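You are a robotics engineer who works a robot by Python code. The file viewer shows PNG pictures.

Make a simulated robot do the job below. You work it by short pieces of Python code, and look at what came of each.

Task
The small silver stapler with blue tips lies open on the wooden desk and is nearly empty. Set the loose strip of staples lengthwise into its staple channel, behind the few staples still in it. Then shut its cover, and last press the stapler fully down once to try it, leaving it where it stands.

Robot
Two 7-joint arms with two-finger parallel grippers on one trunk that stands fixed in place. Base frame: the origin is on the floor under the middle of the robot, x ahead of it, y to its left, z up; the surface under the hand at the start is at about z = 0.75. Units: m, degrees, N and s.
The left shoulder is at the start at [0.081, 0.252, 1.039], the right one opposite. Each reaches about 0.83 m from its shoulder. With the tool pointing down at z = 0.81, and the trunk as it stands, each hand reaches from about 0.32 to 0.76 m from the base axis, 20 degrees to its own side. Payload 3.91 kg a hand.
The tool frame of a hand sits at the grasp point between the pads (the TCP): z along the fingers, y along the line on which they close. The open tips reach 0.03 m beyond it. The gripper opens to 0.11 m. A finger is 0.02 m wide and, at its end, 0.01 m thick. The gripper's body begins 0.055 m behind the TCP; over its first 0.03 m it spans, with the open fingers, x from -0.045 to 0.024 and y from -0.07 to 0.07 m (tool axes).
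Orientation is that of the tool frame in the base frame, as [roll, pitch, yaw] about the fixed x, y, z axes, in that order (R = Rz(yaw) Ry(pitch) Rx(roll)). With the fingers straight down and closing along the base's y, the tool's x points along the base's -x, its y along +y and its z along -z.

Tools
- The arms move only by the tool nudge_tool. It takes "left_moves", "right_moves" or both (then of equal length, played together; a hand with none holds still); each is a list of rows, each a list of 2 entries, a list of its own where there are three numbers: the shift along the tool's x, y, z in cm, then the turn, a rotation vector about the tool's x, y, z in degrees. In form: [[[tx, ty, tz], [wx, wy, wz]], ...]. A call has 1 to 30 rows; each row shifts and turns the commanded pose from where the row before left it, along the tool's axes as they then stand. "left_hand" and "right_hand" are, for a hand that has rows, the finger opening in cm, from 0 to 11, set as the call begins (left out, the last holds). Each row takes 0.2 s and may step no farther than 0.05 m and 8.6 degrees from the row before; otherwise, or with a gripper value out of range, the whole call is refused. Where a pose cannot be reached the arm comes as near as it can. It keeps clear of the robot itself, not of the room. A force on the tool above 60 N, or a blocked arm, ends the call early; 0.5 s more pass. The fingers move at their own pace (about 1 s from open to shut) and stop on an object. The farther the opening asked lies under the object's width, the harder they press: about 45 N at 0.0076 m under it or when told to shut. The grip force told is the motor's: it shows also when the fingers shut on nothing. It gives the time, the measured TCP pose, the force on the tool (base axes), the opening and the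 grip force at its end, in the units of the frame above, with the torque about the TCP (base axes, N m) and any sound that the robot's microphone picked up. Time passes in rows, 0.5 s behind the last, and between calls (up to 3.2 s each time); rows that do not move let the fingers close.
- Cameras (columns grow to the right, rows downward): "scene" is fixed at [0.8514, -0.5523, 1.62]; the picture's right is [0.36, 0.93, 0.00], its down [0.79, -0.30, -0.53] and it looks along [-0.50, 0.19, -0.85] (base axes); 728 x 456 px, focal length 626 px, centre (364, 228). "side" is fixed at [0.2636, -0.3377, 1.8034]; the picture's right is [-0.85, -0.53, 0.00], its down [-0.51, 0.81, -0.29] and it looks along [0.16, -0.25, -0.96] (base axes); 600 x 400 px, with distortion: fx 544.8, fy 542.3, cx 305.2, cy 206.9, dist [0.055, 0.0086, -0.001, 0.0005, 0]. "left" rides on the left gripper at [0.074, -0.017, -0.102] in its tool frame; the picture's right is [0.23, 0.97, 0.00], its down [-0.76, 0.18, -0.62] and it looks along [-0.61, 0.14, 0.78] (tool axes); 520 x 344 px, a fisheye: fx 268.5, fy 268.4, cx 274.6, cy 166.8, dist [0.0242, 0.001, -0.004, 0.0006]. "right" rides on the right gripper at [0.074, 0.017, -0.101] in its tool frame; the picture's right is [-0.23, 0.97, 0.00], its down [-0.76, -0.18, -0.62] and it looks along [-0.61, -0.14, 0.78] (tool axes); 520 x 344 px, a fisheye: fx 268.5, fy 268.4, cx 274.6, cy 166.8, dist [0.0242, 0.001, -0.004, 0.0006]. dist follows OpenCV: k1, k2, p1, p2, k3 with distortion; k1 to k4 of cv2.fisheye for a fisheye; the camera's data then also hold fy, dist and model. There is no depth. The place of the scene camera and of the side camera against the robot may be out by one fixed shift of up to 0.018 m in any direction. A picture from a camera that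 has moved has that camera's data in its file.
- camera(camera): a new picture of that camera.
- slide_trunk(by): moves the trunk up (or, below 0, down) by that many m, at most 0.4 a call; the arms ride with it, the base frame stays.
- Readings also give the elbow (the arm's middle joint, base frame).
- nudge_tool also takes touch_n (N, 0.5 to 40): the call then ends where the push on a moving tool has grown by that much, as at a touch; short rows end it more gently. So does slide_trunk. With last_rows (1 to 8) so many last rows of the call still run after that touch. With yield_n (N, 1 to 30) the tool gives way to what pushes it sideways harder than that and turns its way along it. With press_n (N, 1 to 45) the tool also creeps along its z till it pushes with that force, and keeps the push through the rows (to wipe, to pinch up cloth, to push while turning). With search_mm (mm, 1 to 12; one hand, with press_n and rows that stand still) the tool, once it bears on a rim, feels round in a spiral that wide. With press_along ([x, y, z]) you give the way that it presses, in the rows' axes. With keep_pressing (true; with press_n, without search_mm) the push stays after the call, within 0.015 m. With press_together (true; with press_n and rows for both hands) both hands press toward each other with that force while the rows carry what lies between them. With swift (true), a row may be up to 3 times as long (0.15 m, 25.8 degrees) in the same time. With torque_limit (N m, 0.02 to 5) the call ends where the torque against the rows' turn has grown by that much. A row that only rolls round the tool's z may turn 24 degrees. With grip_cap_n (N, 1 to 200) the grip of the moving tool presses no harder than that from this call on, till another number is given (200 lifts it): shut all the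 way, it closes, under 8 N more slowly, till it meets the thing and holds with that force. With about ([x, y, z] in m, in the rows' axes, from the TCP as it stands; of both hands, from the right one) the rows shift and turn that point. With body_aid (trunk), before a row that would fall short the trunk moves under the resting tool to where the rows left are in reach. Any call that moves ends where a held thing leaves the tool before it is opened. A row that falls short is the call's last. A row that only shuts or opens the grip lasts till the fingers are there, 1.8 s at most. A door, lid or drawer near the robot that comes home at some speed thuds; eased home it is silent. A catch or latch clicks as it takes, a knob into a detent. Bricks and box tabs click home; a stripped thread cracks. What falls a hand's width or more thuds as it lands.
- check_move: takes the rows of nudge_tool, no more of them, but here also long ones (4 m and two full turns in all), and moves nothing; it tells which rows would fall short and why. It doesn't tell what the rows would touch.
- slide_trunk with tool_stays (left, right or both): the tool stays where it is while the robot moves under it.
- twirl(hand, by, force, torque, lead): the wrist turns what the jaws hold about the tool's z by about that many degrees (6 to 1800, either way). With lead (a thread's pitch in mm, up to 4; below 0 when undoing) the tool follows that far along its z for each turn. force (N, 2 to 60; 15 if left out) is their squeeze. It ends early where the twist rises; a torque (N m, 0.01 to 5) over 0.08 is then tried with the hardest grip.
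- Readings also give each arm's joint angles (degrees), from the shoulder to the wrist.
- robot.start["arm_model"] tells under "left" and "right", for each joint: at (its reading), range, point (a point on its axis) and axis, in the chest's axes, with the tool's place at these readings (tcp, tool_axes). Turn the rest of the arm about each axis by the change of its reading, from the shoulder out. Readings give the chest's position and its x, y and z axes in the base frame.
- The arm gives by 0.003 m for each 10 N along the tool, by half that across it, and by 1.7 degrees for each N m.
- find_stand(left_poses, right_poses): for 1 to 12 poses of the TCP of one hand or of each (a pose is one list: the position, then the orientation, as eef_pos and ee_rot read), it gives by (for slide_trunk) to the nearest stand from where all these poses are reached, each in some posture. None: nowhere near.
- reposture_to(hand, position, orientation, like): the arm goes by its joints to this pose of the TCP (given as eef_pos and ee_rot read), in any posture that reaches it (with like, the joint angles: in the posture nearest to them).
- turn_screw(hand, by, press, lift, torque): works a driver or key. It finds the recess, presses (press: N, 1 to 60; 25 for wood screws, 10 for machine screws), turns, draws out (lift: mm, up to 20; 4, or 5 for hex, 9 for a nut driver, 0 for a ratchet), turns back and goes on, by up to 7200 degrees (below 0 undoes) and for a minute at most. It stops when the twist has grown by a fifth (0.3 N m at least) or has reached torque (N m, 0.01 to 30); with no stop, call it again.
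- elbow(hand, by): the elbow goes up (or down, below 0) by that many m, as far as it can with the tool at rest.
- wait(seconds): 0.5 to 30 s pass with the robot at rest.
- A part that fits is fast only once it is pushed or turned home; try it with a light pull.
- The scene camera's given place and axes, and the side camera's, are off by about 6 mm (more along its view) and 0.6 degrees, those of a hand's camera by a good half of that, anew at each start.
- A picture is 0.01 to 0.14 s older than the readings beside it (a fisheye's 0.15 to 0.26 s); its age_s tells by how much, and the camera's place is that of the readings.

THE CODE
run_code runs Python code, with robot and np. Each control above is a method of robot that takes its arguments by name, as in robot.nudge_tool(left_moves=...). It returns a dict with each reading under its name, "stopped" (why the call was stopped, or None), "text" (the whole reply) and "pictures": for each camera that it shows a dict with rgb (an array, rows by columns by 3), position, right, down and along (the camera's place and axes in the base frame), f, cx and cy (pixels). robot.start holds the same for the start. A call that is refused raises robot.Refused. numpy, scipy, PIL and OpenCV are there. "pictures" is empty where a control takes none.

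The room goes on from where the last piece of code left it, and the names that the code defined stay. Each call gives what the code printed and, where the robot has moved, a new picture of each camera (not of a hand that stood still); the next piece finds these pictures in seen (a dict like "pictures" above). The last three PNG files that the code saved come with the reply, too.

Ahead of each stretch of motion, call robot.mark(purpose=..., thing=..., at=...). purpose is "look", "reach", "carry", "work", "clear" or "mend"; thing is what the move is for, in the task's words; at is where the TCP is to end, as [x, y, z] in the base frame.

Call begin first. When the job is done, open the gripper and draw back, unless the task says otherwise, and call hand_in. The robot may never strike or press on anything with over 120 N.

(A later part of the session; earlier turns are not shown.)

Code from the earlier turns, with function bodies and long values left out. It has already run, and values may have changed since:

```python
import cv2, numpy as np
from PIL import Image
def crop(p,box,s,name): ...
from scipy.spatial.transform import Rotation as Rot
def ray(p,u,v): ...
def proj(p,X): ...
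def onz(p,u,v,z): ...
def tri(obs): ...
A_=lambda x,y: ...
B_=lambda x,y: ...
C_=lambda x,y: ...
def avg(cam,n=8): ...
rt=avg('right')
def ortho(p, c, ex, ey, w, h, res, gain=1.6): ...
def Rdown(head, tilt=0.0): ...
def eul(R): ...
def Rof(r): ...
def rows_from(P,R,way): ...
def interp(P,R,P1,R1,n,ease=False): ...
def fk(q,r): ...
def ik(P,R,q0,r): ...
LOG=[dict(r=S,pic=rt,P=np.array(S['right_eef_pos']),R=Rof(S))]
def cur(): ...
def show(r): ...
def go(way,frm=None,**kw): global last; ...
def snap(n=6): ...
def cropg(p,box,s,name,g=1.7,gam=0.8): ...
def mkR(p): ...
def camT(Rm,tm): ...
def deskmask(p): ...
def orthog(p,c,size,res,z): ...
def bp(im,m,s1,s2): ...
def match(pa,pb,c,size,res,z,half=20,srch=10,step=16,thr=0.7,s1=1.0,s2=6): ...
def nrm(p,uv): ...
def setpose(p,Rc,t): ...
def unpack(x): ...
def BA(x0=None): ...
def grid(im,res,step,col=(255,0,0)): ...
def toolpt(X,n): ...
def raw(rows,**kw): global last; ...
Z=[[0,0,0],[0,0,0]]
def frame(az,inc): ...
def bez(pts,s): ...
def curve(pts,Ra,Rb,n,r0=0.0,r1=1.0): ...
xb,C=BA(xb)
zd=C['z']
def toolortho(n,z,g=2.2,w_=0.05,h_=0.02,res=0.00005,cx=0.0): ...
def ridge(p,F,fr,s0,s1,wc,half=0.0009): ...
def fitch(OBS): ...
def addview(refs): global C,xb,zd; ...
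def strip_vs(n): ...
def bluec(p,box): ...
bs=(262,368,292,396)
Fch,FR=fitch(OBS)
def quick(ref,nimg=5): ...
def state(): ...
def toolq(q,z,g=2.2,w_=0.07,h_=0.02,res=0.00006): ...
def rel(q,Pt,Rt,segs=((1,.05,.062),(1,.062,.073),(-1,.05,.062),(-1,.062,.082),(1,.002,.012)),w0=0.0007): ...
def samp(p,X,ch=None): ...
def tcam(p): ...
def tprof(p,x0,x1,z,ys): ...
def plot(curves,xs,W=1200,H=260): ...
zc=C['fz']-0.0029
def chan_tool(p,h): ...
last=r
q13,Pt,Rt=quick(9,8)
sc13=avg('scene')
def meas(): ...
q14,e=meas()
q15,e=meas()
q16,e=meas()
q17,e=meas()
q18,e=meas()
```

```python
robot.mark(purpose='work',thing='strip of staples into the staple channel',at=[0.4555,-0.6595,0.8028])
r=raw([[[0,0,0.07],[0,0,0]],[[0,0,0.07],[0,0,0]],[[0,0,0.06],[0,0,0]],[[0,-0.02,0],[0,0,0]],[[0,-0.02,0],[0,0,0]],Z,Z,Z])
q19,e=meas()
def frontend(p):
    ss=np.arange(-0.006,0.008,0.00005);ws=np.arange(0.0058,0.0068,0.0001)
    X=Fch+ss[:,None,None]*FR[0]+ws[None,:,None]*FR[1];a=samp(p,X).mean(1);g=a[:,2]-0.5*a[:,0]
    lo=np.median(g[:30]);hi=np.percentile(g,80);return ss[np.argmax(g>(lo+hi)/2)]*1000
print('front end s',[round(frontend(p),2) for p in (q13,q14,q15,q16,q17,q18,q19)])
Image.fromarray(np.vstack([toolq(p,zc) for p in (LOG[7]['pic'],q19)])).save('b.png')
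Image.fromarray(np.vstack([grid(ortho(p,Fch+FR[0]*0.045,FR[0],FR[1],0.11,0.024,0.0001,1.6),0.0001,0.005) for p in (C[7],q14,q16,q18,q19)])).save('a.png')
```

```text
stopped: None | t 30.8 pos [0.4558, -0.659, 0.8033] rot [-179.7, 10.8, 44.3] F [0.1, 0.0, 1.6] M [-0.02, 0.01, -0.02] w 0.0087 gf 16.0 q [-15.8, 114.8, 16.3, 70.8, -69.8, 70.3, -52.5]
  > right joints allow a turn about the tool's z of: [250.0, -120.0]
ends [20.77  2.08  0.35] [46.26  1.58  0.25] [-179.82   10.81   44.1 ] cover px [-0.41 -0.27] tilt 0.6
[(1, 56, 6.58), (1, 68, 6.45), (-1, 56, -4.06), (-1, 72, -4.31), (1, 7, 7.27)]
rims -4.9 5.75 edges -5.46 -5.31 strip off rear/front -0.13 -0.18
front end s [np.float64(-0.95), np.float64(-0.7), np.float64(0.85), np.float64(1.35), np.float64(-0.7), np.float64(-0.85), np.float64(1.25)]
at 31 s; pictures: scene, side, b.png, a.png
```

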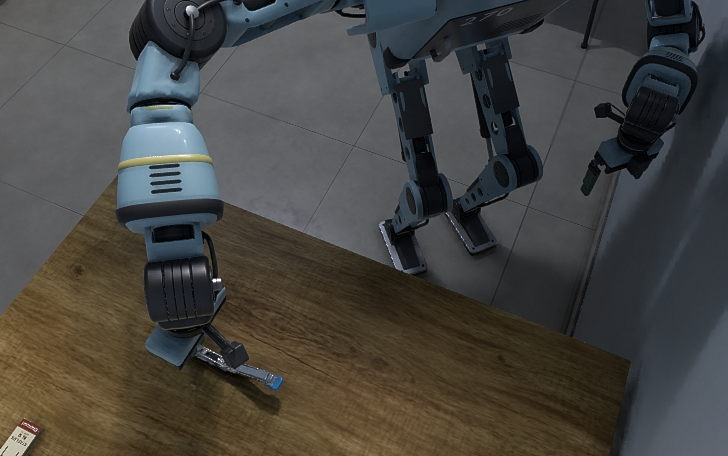

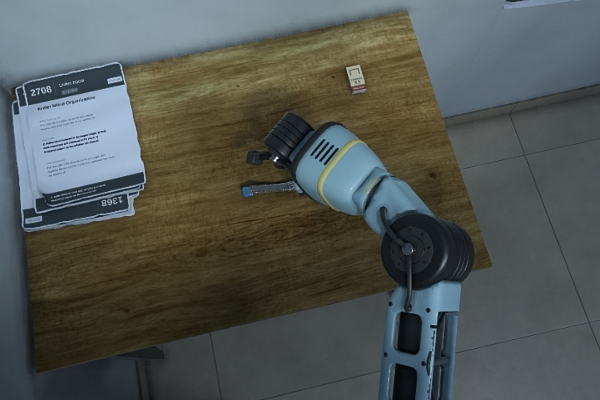

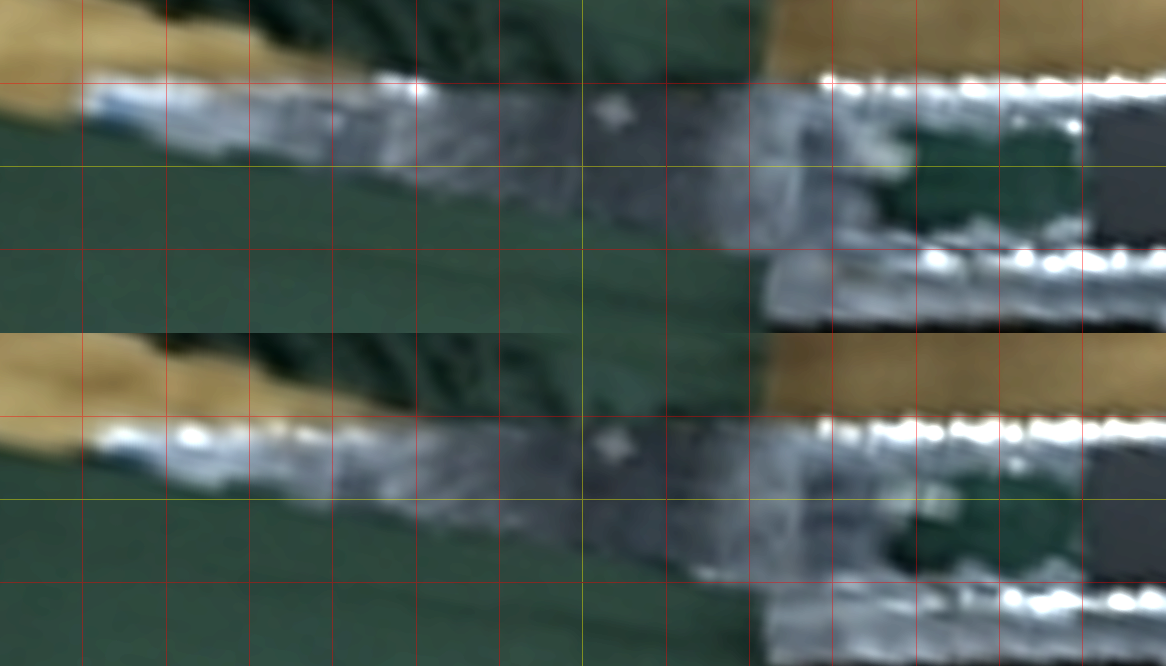

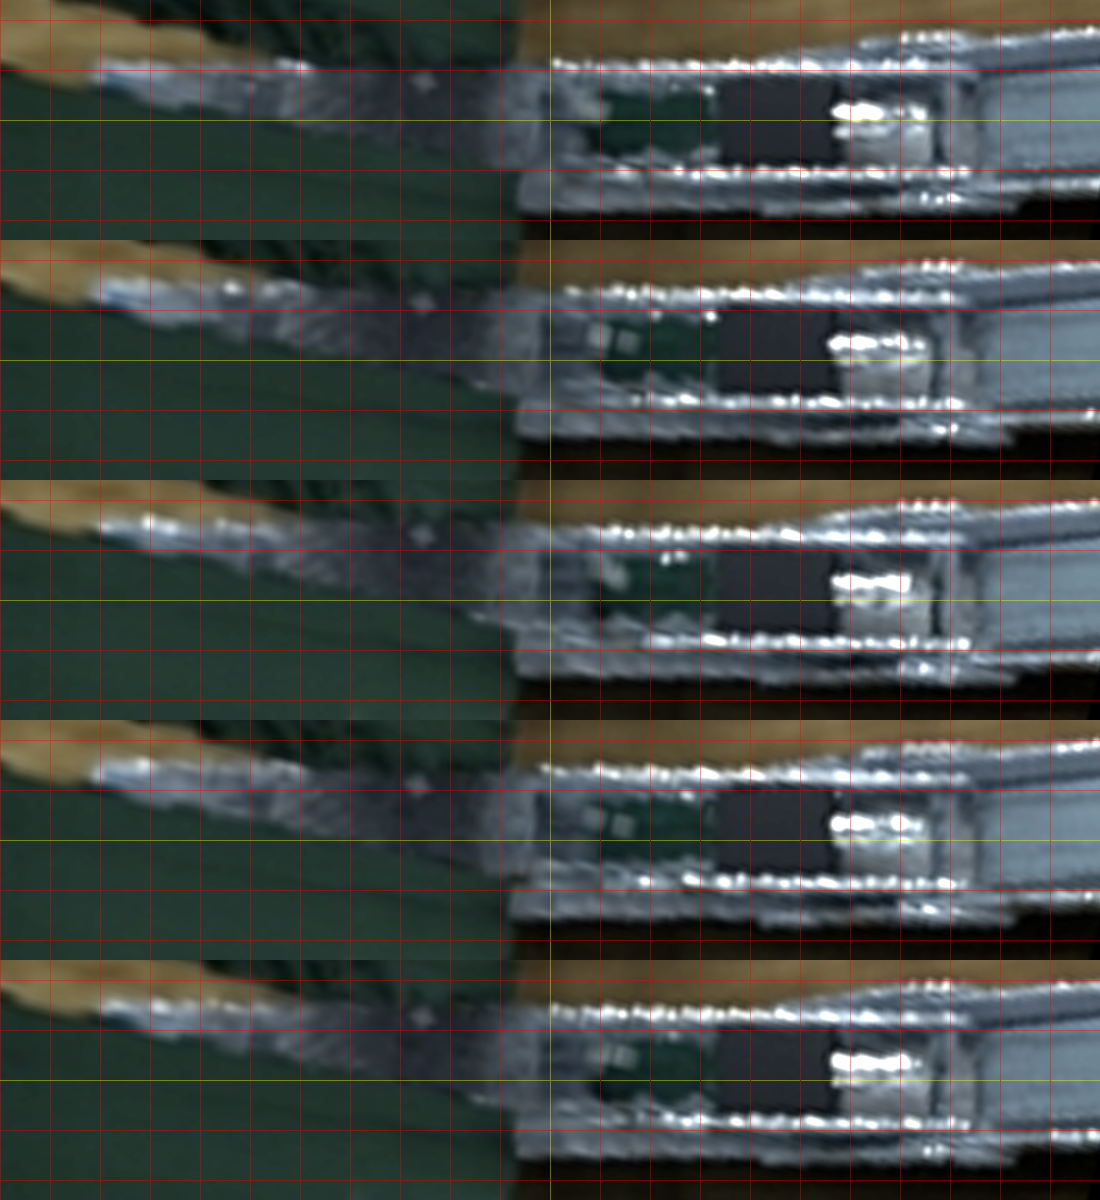

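```python
r=raw([[[0,0.01,0.05],[0,0,0]],[[0,0.02,0.02],[0,0,0]],[[0,0.02,0],[0,0,0]],Z,Z,Z])
q20,e=meas()
Image.fromarray(np.vstack([toolq(p,zc) for p in (LOG[7]['pic'],q19,q20)])).save('b.png')
Image.fromarray(np.vstack([grid(ortho(p,Fch+FR[0]*0.045,FR[0],FR[1],0.11,0.024,0.0001,1.6),0.0001,0.005) for p in (C[7],q14,q19,q20)])).save('a.png')
```

```text
stopped: None | t 32.1 pos [0.4541, -0.6588, 0.8025] rot [-179.7, 10.8, 44.3] F [-0.1, -0.8, 1.0] M [0.02, 0.03, 0.01] w 0.0087 gf 16.3 q [-15.9, 114.8, 16.3, 70.8, -69.8, 70.2, -52.5]
  > right joints allow a turn about the tool's z of: [250.0, -120.0]
ends [20.94  2.15 -0.32] [46.43  1.64 -0.42] [-179.82   10.81   44.1 ] cover px [-0.7  -0.94] tilt 2.0
[(1, 56, 6.44), (1, 68, 6.42), (-1, 56, -4.1), (-1, 72, -4.32), (1, 7, 7.0)]
rims -4.8 5.8 edges -5.39 -5.01 strip off rear/front -0.26 -0.43
at 32 s; pictures: scene, side, b.png, a.png
```

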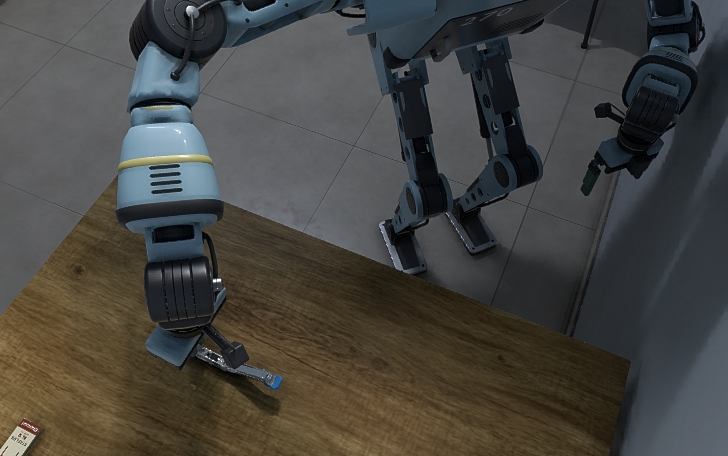

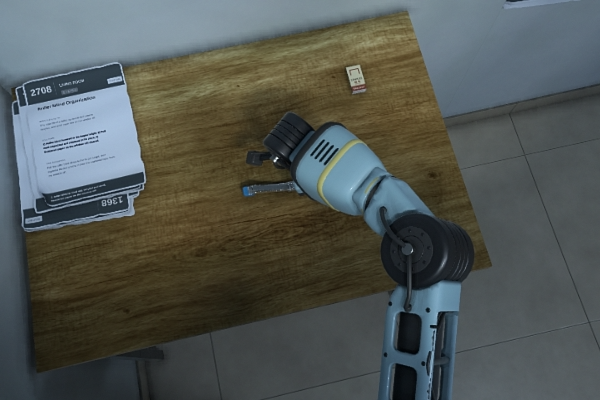

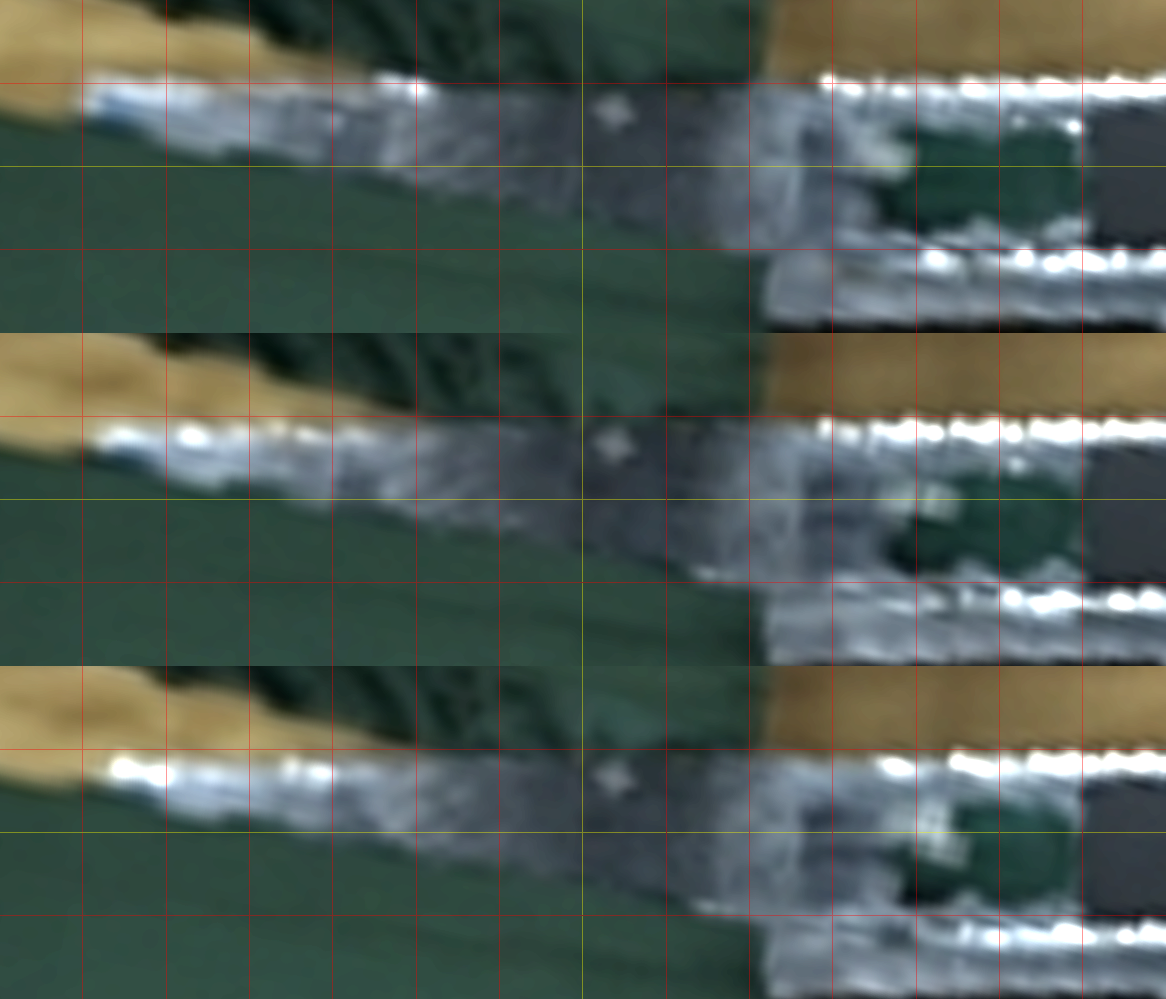

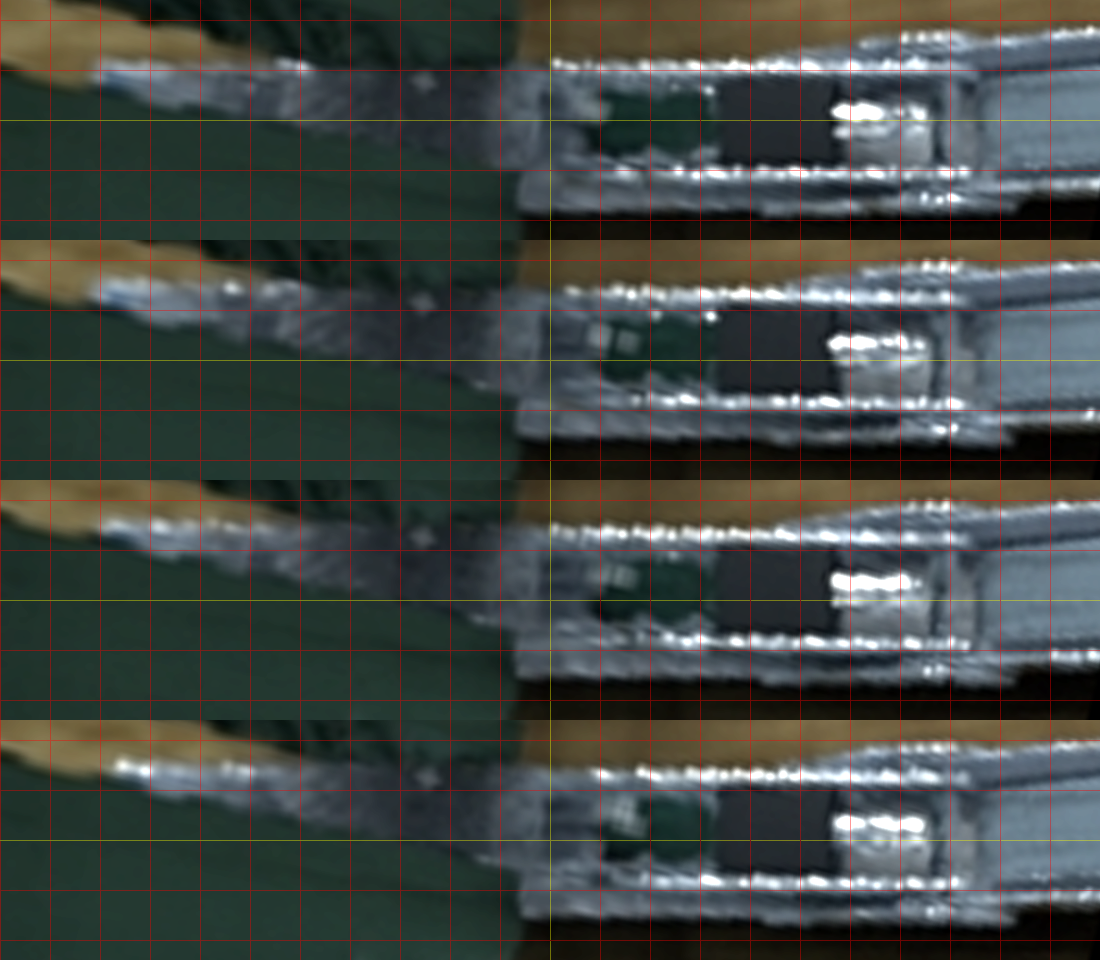

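```python
r=raw([[[0,0.02,0],[0,0,0]],[[0,0.015,0],[0,0,0]],Z,Z,Z])
q21,e=meas()
Image.fromarray(np.vstack([toolq(p,zc) for p in (LOG[7]['pic'],q20,q21)])).save('b.png')
Image.fromarray(np.vstack([grid(ortho(p,Fch+FR[0]*0.045,FR[0],FR[1],0.11,0.024,0.0001,1.6),0.0001,0.005) for p in (C[7],q14,q20,q21)])).save('a.png')
```

```text
stopped: None | t 33.2 pos [0.4565, -0.6597, 0.8022] rot [-179.7, 10.8, 44.3] F [-0.1, 0.6, 0.9] M [0.03, 0.03, 0.02] w 0.0087 gf 15.4 q [-16.3, 115.0, 16.4, 70.5, -69.6, 70.1, -52.7]
  > right joints allow a turn about the tool's z of: [250.0, -120.0]
ends [21.56  1.35 -0.73] [47.06  0.86 -0.83] [-179.8    10.81   44.11] cover px [-0.1  -0.13] tilt 0.3
[(1, 56, 6.48), (1, 68, 6.36), (-1, 56, -4.19), (-1, 72, -4.35), (1, 7, 7.31)]
rims -5.65 5.05 edges -6.23 -6.18 strip off rear/front 0.62 0.62
at 33 s; pictures: scene, side, b.png, a.png
```

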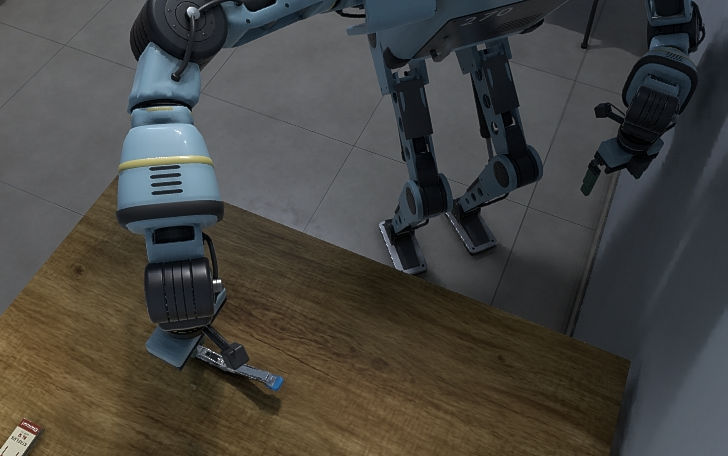

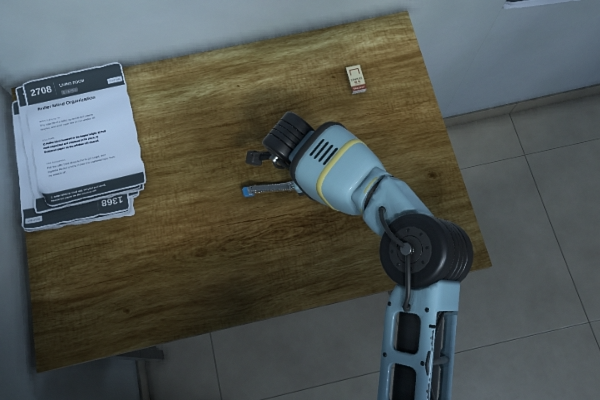

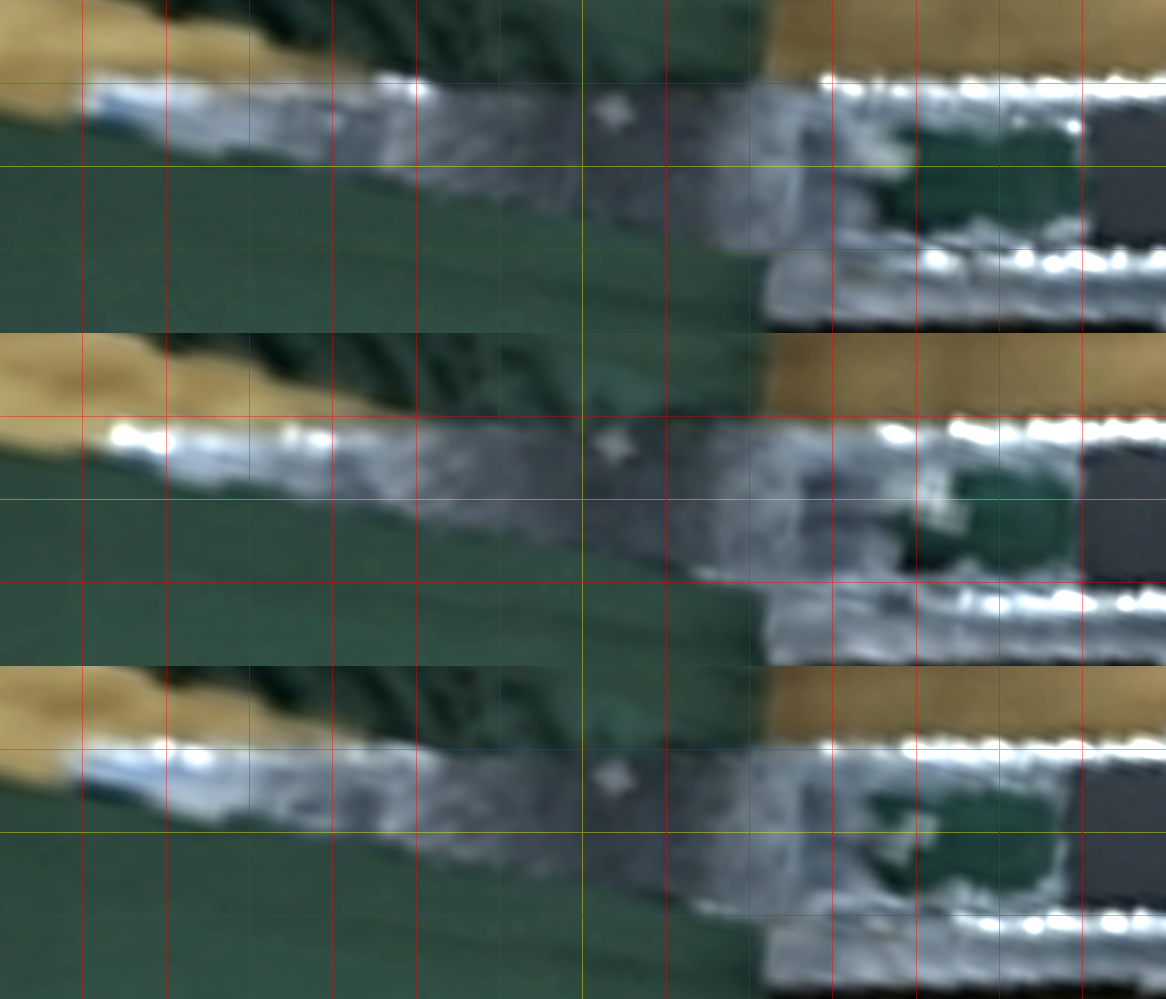

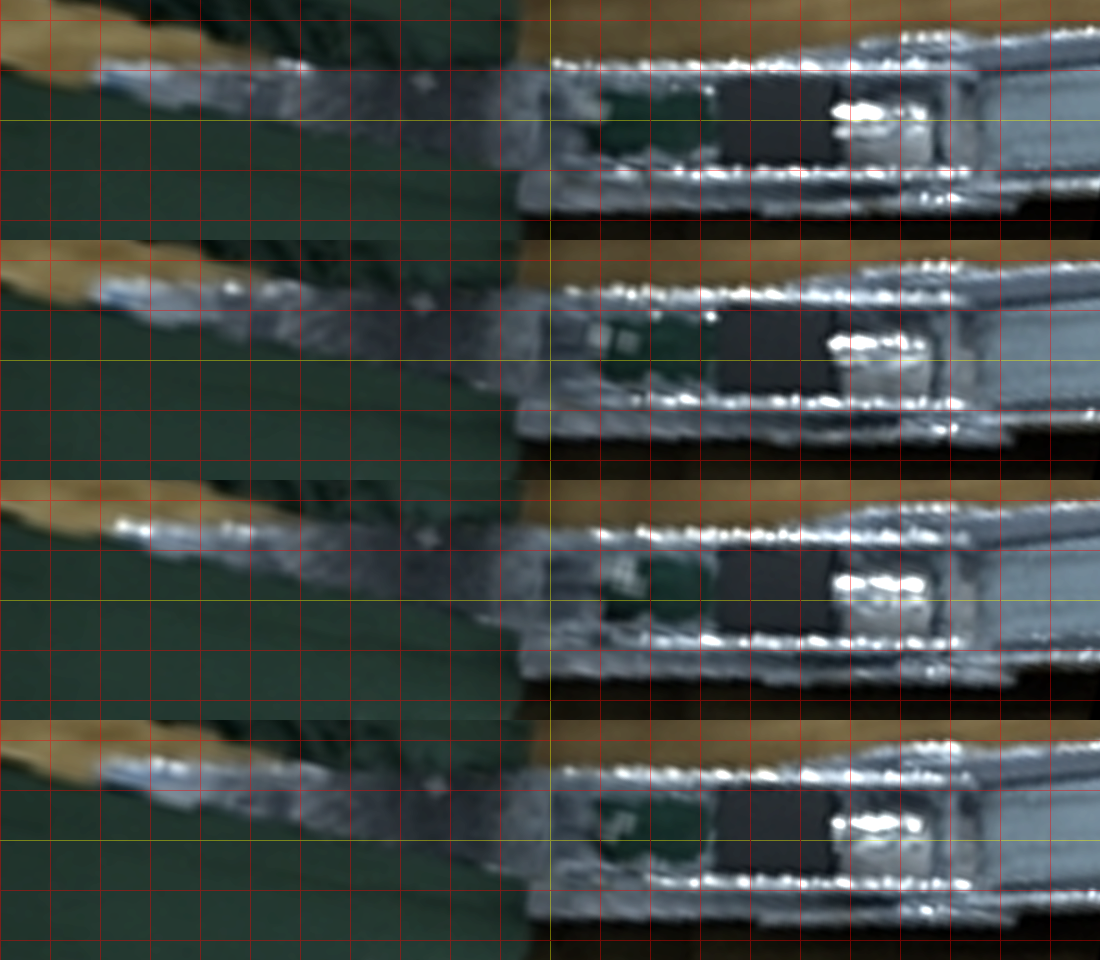

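```python
robot.mark(purpose='clear',thing='strip of staples',at=[0.4565,-0.6597,0.8022])
r=raw([Z]*3,right_hand=2.0)
q22,Pt,Rt=quick(9,8)
print(bluec(avg('scene',4),bs)-bluec(sc13,bs))
cropg(q22,(225,40,315,175),8,'b.png',1.6)
Image.fromarray(np.vstack([grid(ortho(p,Fch+FR[0]*0.045,FR[0],FR[1],0.11,0.024,0.0001,1.6),0.0001,0.005) for p in (q21,q22)])).save('a.png')
```

```text
stopped: None | t 34.2 pos [0.4569, -0.6594, 0.8029] rot [-179.7, 10.8, 44.3] F [-0.3, 0.1, -0.5] M [0.02, 0.03, 0.01] w 0.0199 gf 0.1 q [-16.4, 115.0, 16.5, 70.5, -69.6, 70.0, -52.6]
  > right joints allow a turn about the tool's z of: [250.0, -120.0]
[-0.234   0.0611]
at 34 s; pictures: scene, right, side, b.png, a.png
```

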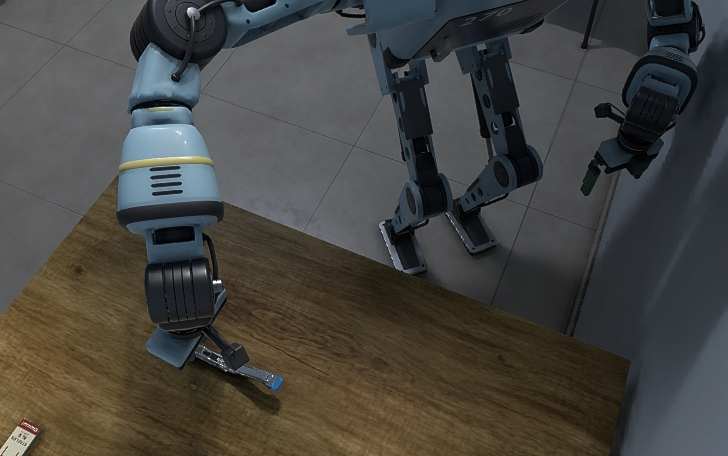

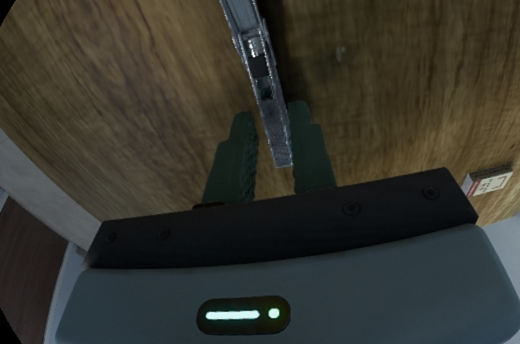

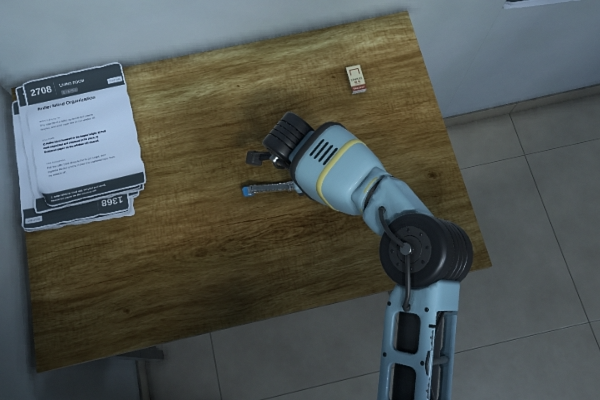

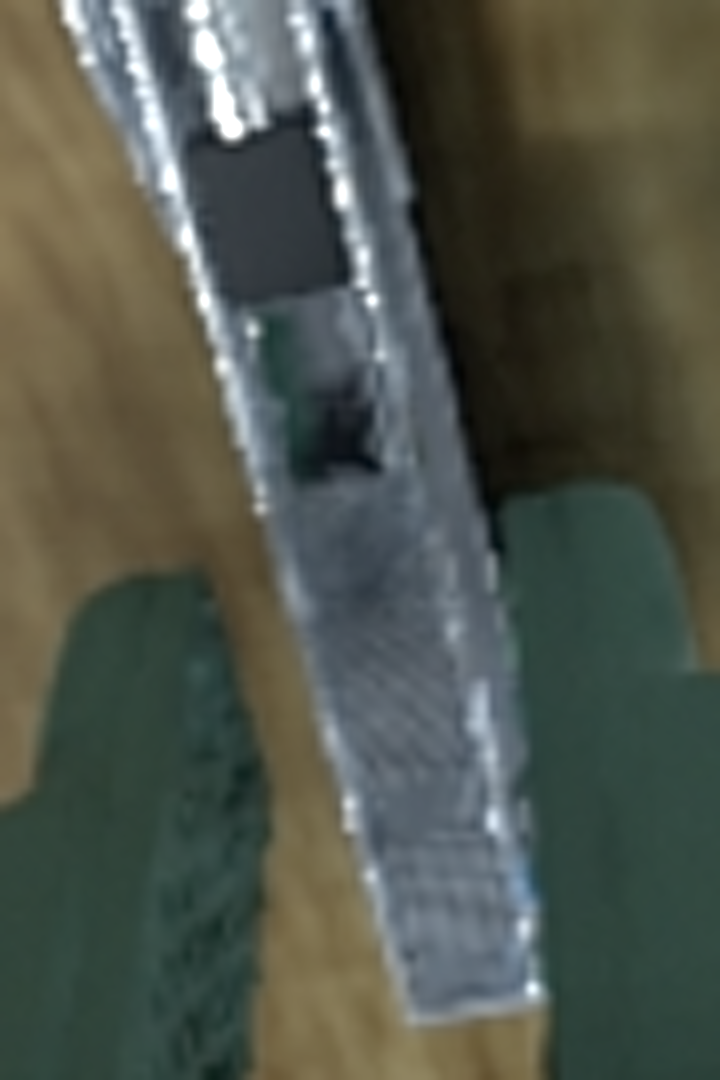

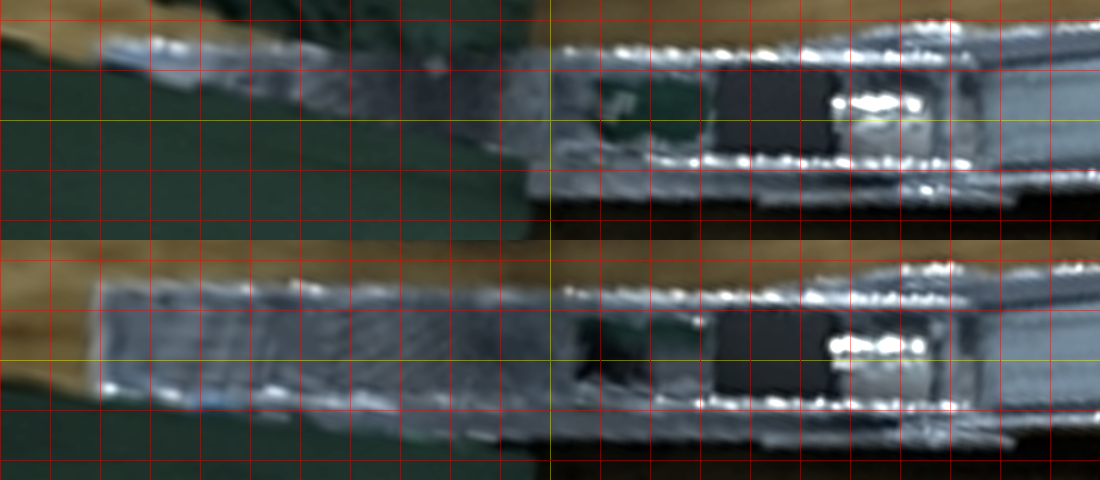

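```python
az=np.radians(44.2);ea=np.array([np.cos(az),np.sin(az),0]);ew=np.array([-np.sin(az),np.cos(az),0]);ez=np.array([0,0,1.])
H=Fch+FR[0]*0.085+FR[1]*0.0007;print('rim at s=85',H,'desk',zd)
O=np.array([H[0],H[1],zd])
def st(X): d=np.array(X)-O;return np.array([d@ea,d@ew,d[2]])*1000
sc22=setpose(avg('scene'),mkR(C['sc']),C['sc']['position']);sd22=setpose(avg('side'),mkR(C['sd']),C['sd']['position'])
a=cropg(sc22,(250,362,292,398),14,None,1.2);b=cropg(sd22,(234,174,270,210),14,None,1.6);c=cropg(rt,(178,155,214,191),14,None,1.6)
Image.fromarray(np.vstack([np.hstack([a,b]),np.hstack([c,np.zeros_like(a)])])).save('a.png')
P,R=cur()
for tau in (35,45,50):
    Rr=Rdown(44.2-180,tau)
    tip=O+ea*0.072+ez*0.012
    way=[(P+[0,0,0.03],R),(O+ea*0.11+ez*0.09,Rdown(44.2-180,30)),(tip+ea*0.025-Rr[:,2]*0.03+ez*0.005,Rr),(tip-Rr[:,2]*0.03,Rr)]
    print(tau,way[2][0],robot.check_move(right_moves=rows_from(P,R,way))['text'])
    q=np.array(last['right_joint angles'])
    for p_,R_ in way:
        q,e=ik(np.array(p_),R_,q,last);print('   ',np.round(q),round(e,2))
```

```text
rim at s=85 [ 0.4875 -0.6281  0.7597] desk 0.7465220881922511
35 [ 0.5694 -0.5484  0.7881] every row is in reach
    [-11. 115.  16.  71. -70.  74. -53.] 0.0
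    [-36. 145.  24.  52. -61.  85. -45.] 0.01
    [-46. 147.  30.  44. -66.  87. -44.] 0.01
    [-44. 143.  28.  49. -68.  85. -43.] 0.0
45 [ 0.5723 -0.5457  0.7847] every row is in reach
    [-11. 115.  16.  71. -70.  74. -53.] 0.0
    [-36. 145.  24.  52. -61.  85. -45.] 0.01
    [ -64.  147.   75.   31. -109.  106.  -47.] 0.4
    [ -63.  141.   74.   39. -109.  106.  -45.] 0.0
50 [ 0.5736 -0.5444  0.7828] right hand would fall short: row 3 (row 3: joint 2 at its end (1 is at the shoulder); short by 0.012 m and 5.0 degrees; another posture of the arm reaches the last pose; with body_aid the robot looks for a place from which the rows are in reach)
    [-11. 115.  16.  71. -70.  74. -53.] 0.0
    [-36. 145.  24.  52. -61.  85. -45.] 0.01
    [ -66.  147.   80.   33. -117.  110.  -47.] 9.18
    [ -66.  146.   76.   32. -114.  108.  -48.] 0.0
at 34 s; pictures: scene, side, a.png
```

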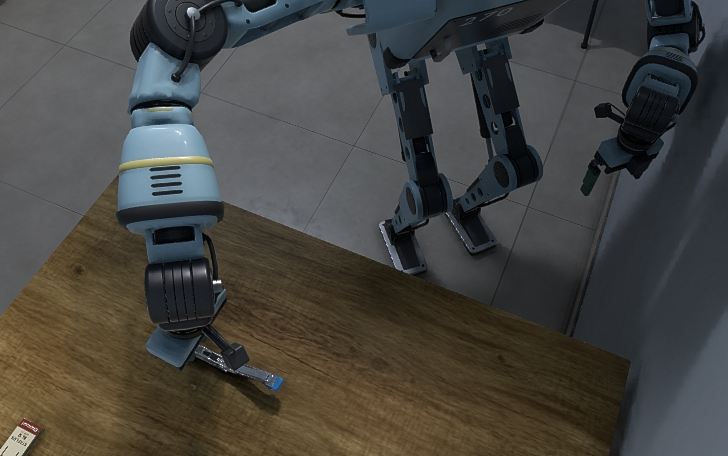

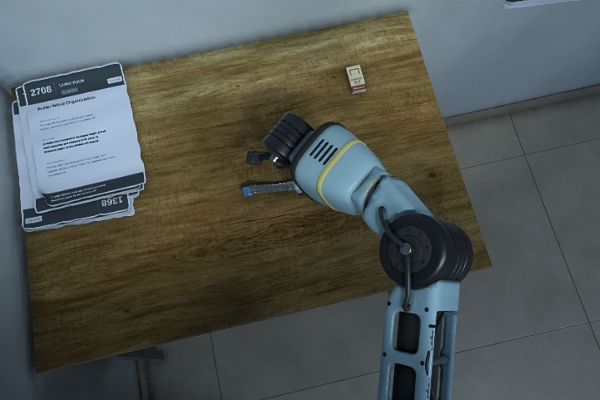

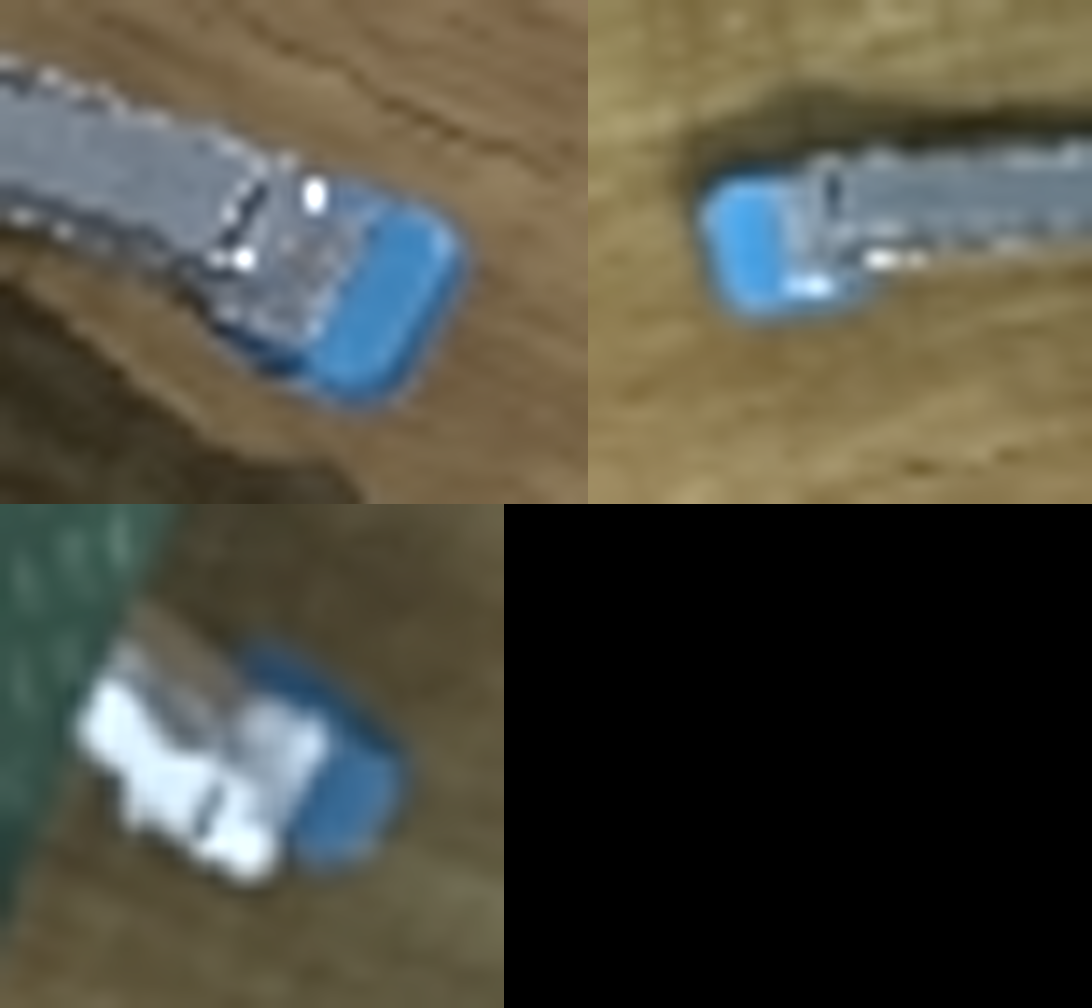

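```python
X,e=tri([(sc22,250+425/14-.5,362+303/14-.5),(sd22,234+122/14-.5,174+248/14-.5)]);print('cap end',st(X),e)
X,e=tri([(sc22,250+243/14-.5,362+218/14-.5),(sd22,234+245/14-.5,174+195/14-.5),(C[0],178+208/14-.5,155+310/14-.5)]);print('blade',st(X),e)
X,e=tri([(sc22,250+345/14-.5,362+275/14-.5),(sd22,234+192/14-.5,174+245/14-.5)]);print('metal end',st(X),e)
print('front',st(Fch+FR[1]*0.0022),'rim',st(H))
def Rt_(tau,beta=0): return Rdown(44.2-180,tau)@Rot.from_rotvec([np.radians(beta),0,0]).as_matrix()
print(Rt_(45,-20)[:,2],-ew)
for tau,beta in ((40,0),(45,-15),(45,-25),(50,-20),(50,-30)):
    Rr=Rt_(tau,beta);tip=O+ea*0.072+ez*0.012
    way=[(P+[0,0,0.03],R),(O+ea*0.11+ez*0.09,Rt_(30,beta/2)),(tip+ea*0.025-Rr[:,2]*0.03+ez*0.005,Rr),(tip-Rr[:,2]*0.03,Rr)]
    print(tau,beta,robot.check_move(right_moves=rows_from(P,R,way))['text'])
    q=np.array(last['right_joint angles'])
    for p_,R_ in way:
        q,e=ik(np.array(p_),R_,q,last);print('   ',np.round(q),round(e,2))
```

```text
cap end [93.5364  0.505  39.105 ] [0.3, 0.3]
blade [75.0278 -1.1033 44.4262] [0.5, 0.5, 0.7]
metal end [83.9176  0.6718 34.8573] [0.3, 0.3]
front [-83.5658  -0.0326  28.8359] rim [ 0.     0.    13.215]
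[-0.2379 -0.7084 -0.6645] [ 0.6972 -0.7169 -0.    ]
40 0 every row is in reach
    [-11. 115.  16.  71. -70.  74. -53.] 0.0
    [-36. 145.  24.  52. -61.  85. -45.] 0.01
    [-53. 147.  43.  38. -79.  95. -44.] 0.03
    [-51. 143.  42.  45. -81.  93. -42.] 0.0
45 -15 every row is in reach
    [-11. 115.  16.  71. -70.  74. -53.] 0.0
    [-31. 143.  21.  62. -68.  78. -38.] 0.01
    [-43. 147.  29.  61. -85.  84. -29.] 0.01
    [-41. 144.  27.  65. -87.  82. -28.] 0.0
45 -25 every row is in reach
    [-11. 115.  16.  71. -70.  74. -53.] 0.0
    [-28. 143.  20.  68. -73.  74. -33.] 0.0
    [-38. 147.  23.  73. -93.  77. -19.] 0.0
    [-36. 144.  21.  77. -95.  76. -18.] 0.0
50 -20 every row is in reach
    [-11. 115.  16.  71. -70.  74. -53.] 0.0
    [-29. 143.  21.  65. -70.  76. -35.] 0.0
    [-44. 147.  31.  64. -93.  87. -26.] 0.01
    [-43. 144.  29.  68. -95.  85. -24.] 0.0
50 -30 every row is in reach
    [-11. 115.  16.  71. -70.  74. -53.] 0.0
    [-27. 142.  19.  71. -76.  73. -31.] 0.0
    [ -40.  147.   24.   76. -100.   81.  -16.] 0.0
    [ -38.  144.   23.   79. -103.   80.  -15.] 0.0
at 34 s; pictures: scene, side
```

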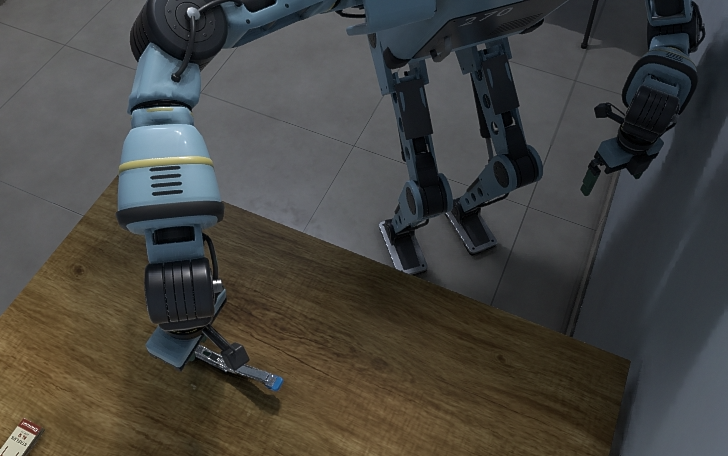

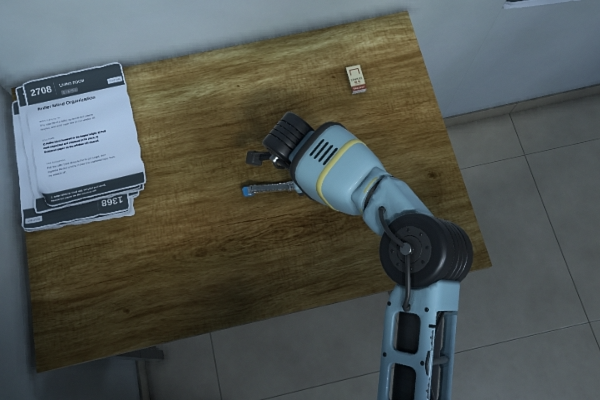

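```python
Etool=np.array([-0.0095,0,0.031])
def W(a,z,w_=0.0): return O+ea*a/1000+ew*w_/1000+ez*z/1000
def poseE(a,z,tau,beta=0,w_=0.0):
    Rr=Rt_(tau,beta);return W(a,z,w_)-Rr@Etool,Rr
_,Pt,Rt=quick(9,3)
E0=st(Pt+Rt@Etool);print(E0)
cp=[(E0[0],E0[2]),(E0[0]+8,85),(100,115),(135,70),(109,39)]
way=[];n=15
rv=Rot.from_matrix(Rt.T@Rt_(45,-10)).as_rotvec()
for i in range(1,n+1):
    s=i/n;s=0.4*s+0.6*(3*s*s-2*s**3);a_,z_=bez(cp,s);t=np.clip((s-0.08)/0.87,0,1)
    Rr=Rt@Rot.from_rotvec(rv*t).as_matrix();way.append((W(a_,z_,E0[1]*(1-s)+2.5*s)-Rr@Etool,Rr))
    print(round(a_),round(z_),'low corner',st(way[-1][0]+Rr@np.array([0.01,0,0.031])).round())
print(robot.check_move(right_moves=rows_from(Pt,Rt,way))['text'])
robot.mark(purpose='reach',thing="stapler's cover",at=list(map(float,poseE(84,21,45,-10)[0])))
r=go(way[:3],frm=(Pt,Rt))
pa=avg('right',6)
r=go(way[3:]+[way[-1]],frm=way[2],right_hand=0.0)
cmd=way[-1]
pb=avg('right',8)
cropg(pa,(215,20,325,175),7,'a.png',1.5);crop(pb,(0,0,520,344),2,'b.png');cropg(pb,(215,50,335,160),9,'c.png',1.5)
```

```text
[-59.3321  -0.1532  25.4762]
-57 33 low corner [-38.  -0.  30.]
-51 44 low corner [-32.   0.  40.]
-40 55 low corner [-21.   0.  51.]
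-23 67 low corner [-4.  1. 61.]
-1 76 low corner [17.  1. 70.]
24 83 low corner [42.  1. 75.]
49 86 low corner [67.  1. 77.]
73 85 low corner [90.  2. 76.]
92 81 low corner [108.   2.  71.]
105 74 low corner [121.   2.  63.]
113 66 low corner [128.   2.  54.]
116 57 low corner [131.   2.  44.]
115 50 low corner [129.   2.  36.]
112 43 low corner [126.   2.  30.]
109 39 low corner [123.   2.  25.]
every row is in reach
stopped: None | t 35.3 pos [0.47, -0.6449, 0.8328] rot [179.4, 13.4, 44.3] F [0.6, 0.4, 0.1] M [-0.01, -0.01, 0.04] w 0.0199 gf 0.1 q [-13.7, 118.4, 16.0, 71.9, -70.1, 73.2, -49.7]
  > right joints allow a turn about the tool's z of: [240.0, -120.0]
stopped: None | t 38.1 pos [0.58, -0.5281, 0.8009] rot [169.6, 45.3, 43.9] F [-0.4, -0.5, 0.7] M [0.02, 0.0, 0.03] w 0.0 gf 34.9 q [-47.4, 146.3, 42.2, 52.5, -89.3, 94.6, -34.2]
  > right joints allow a turn about the tool's z of: [200.0, -130.0]
at 38 s; pictures: scene, right, side, a.png, b.png, c.png
```

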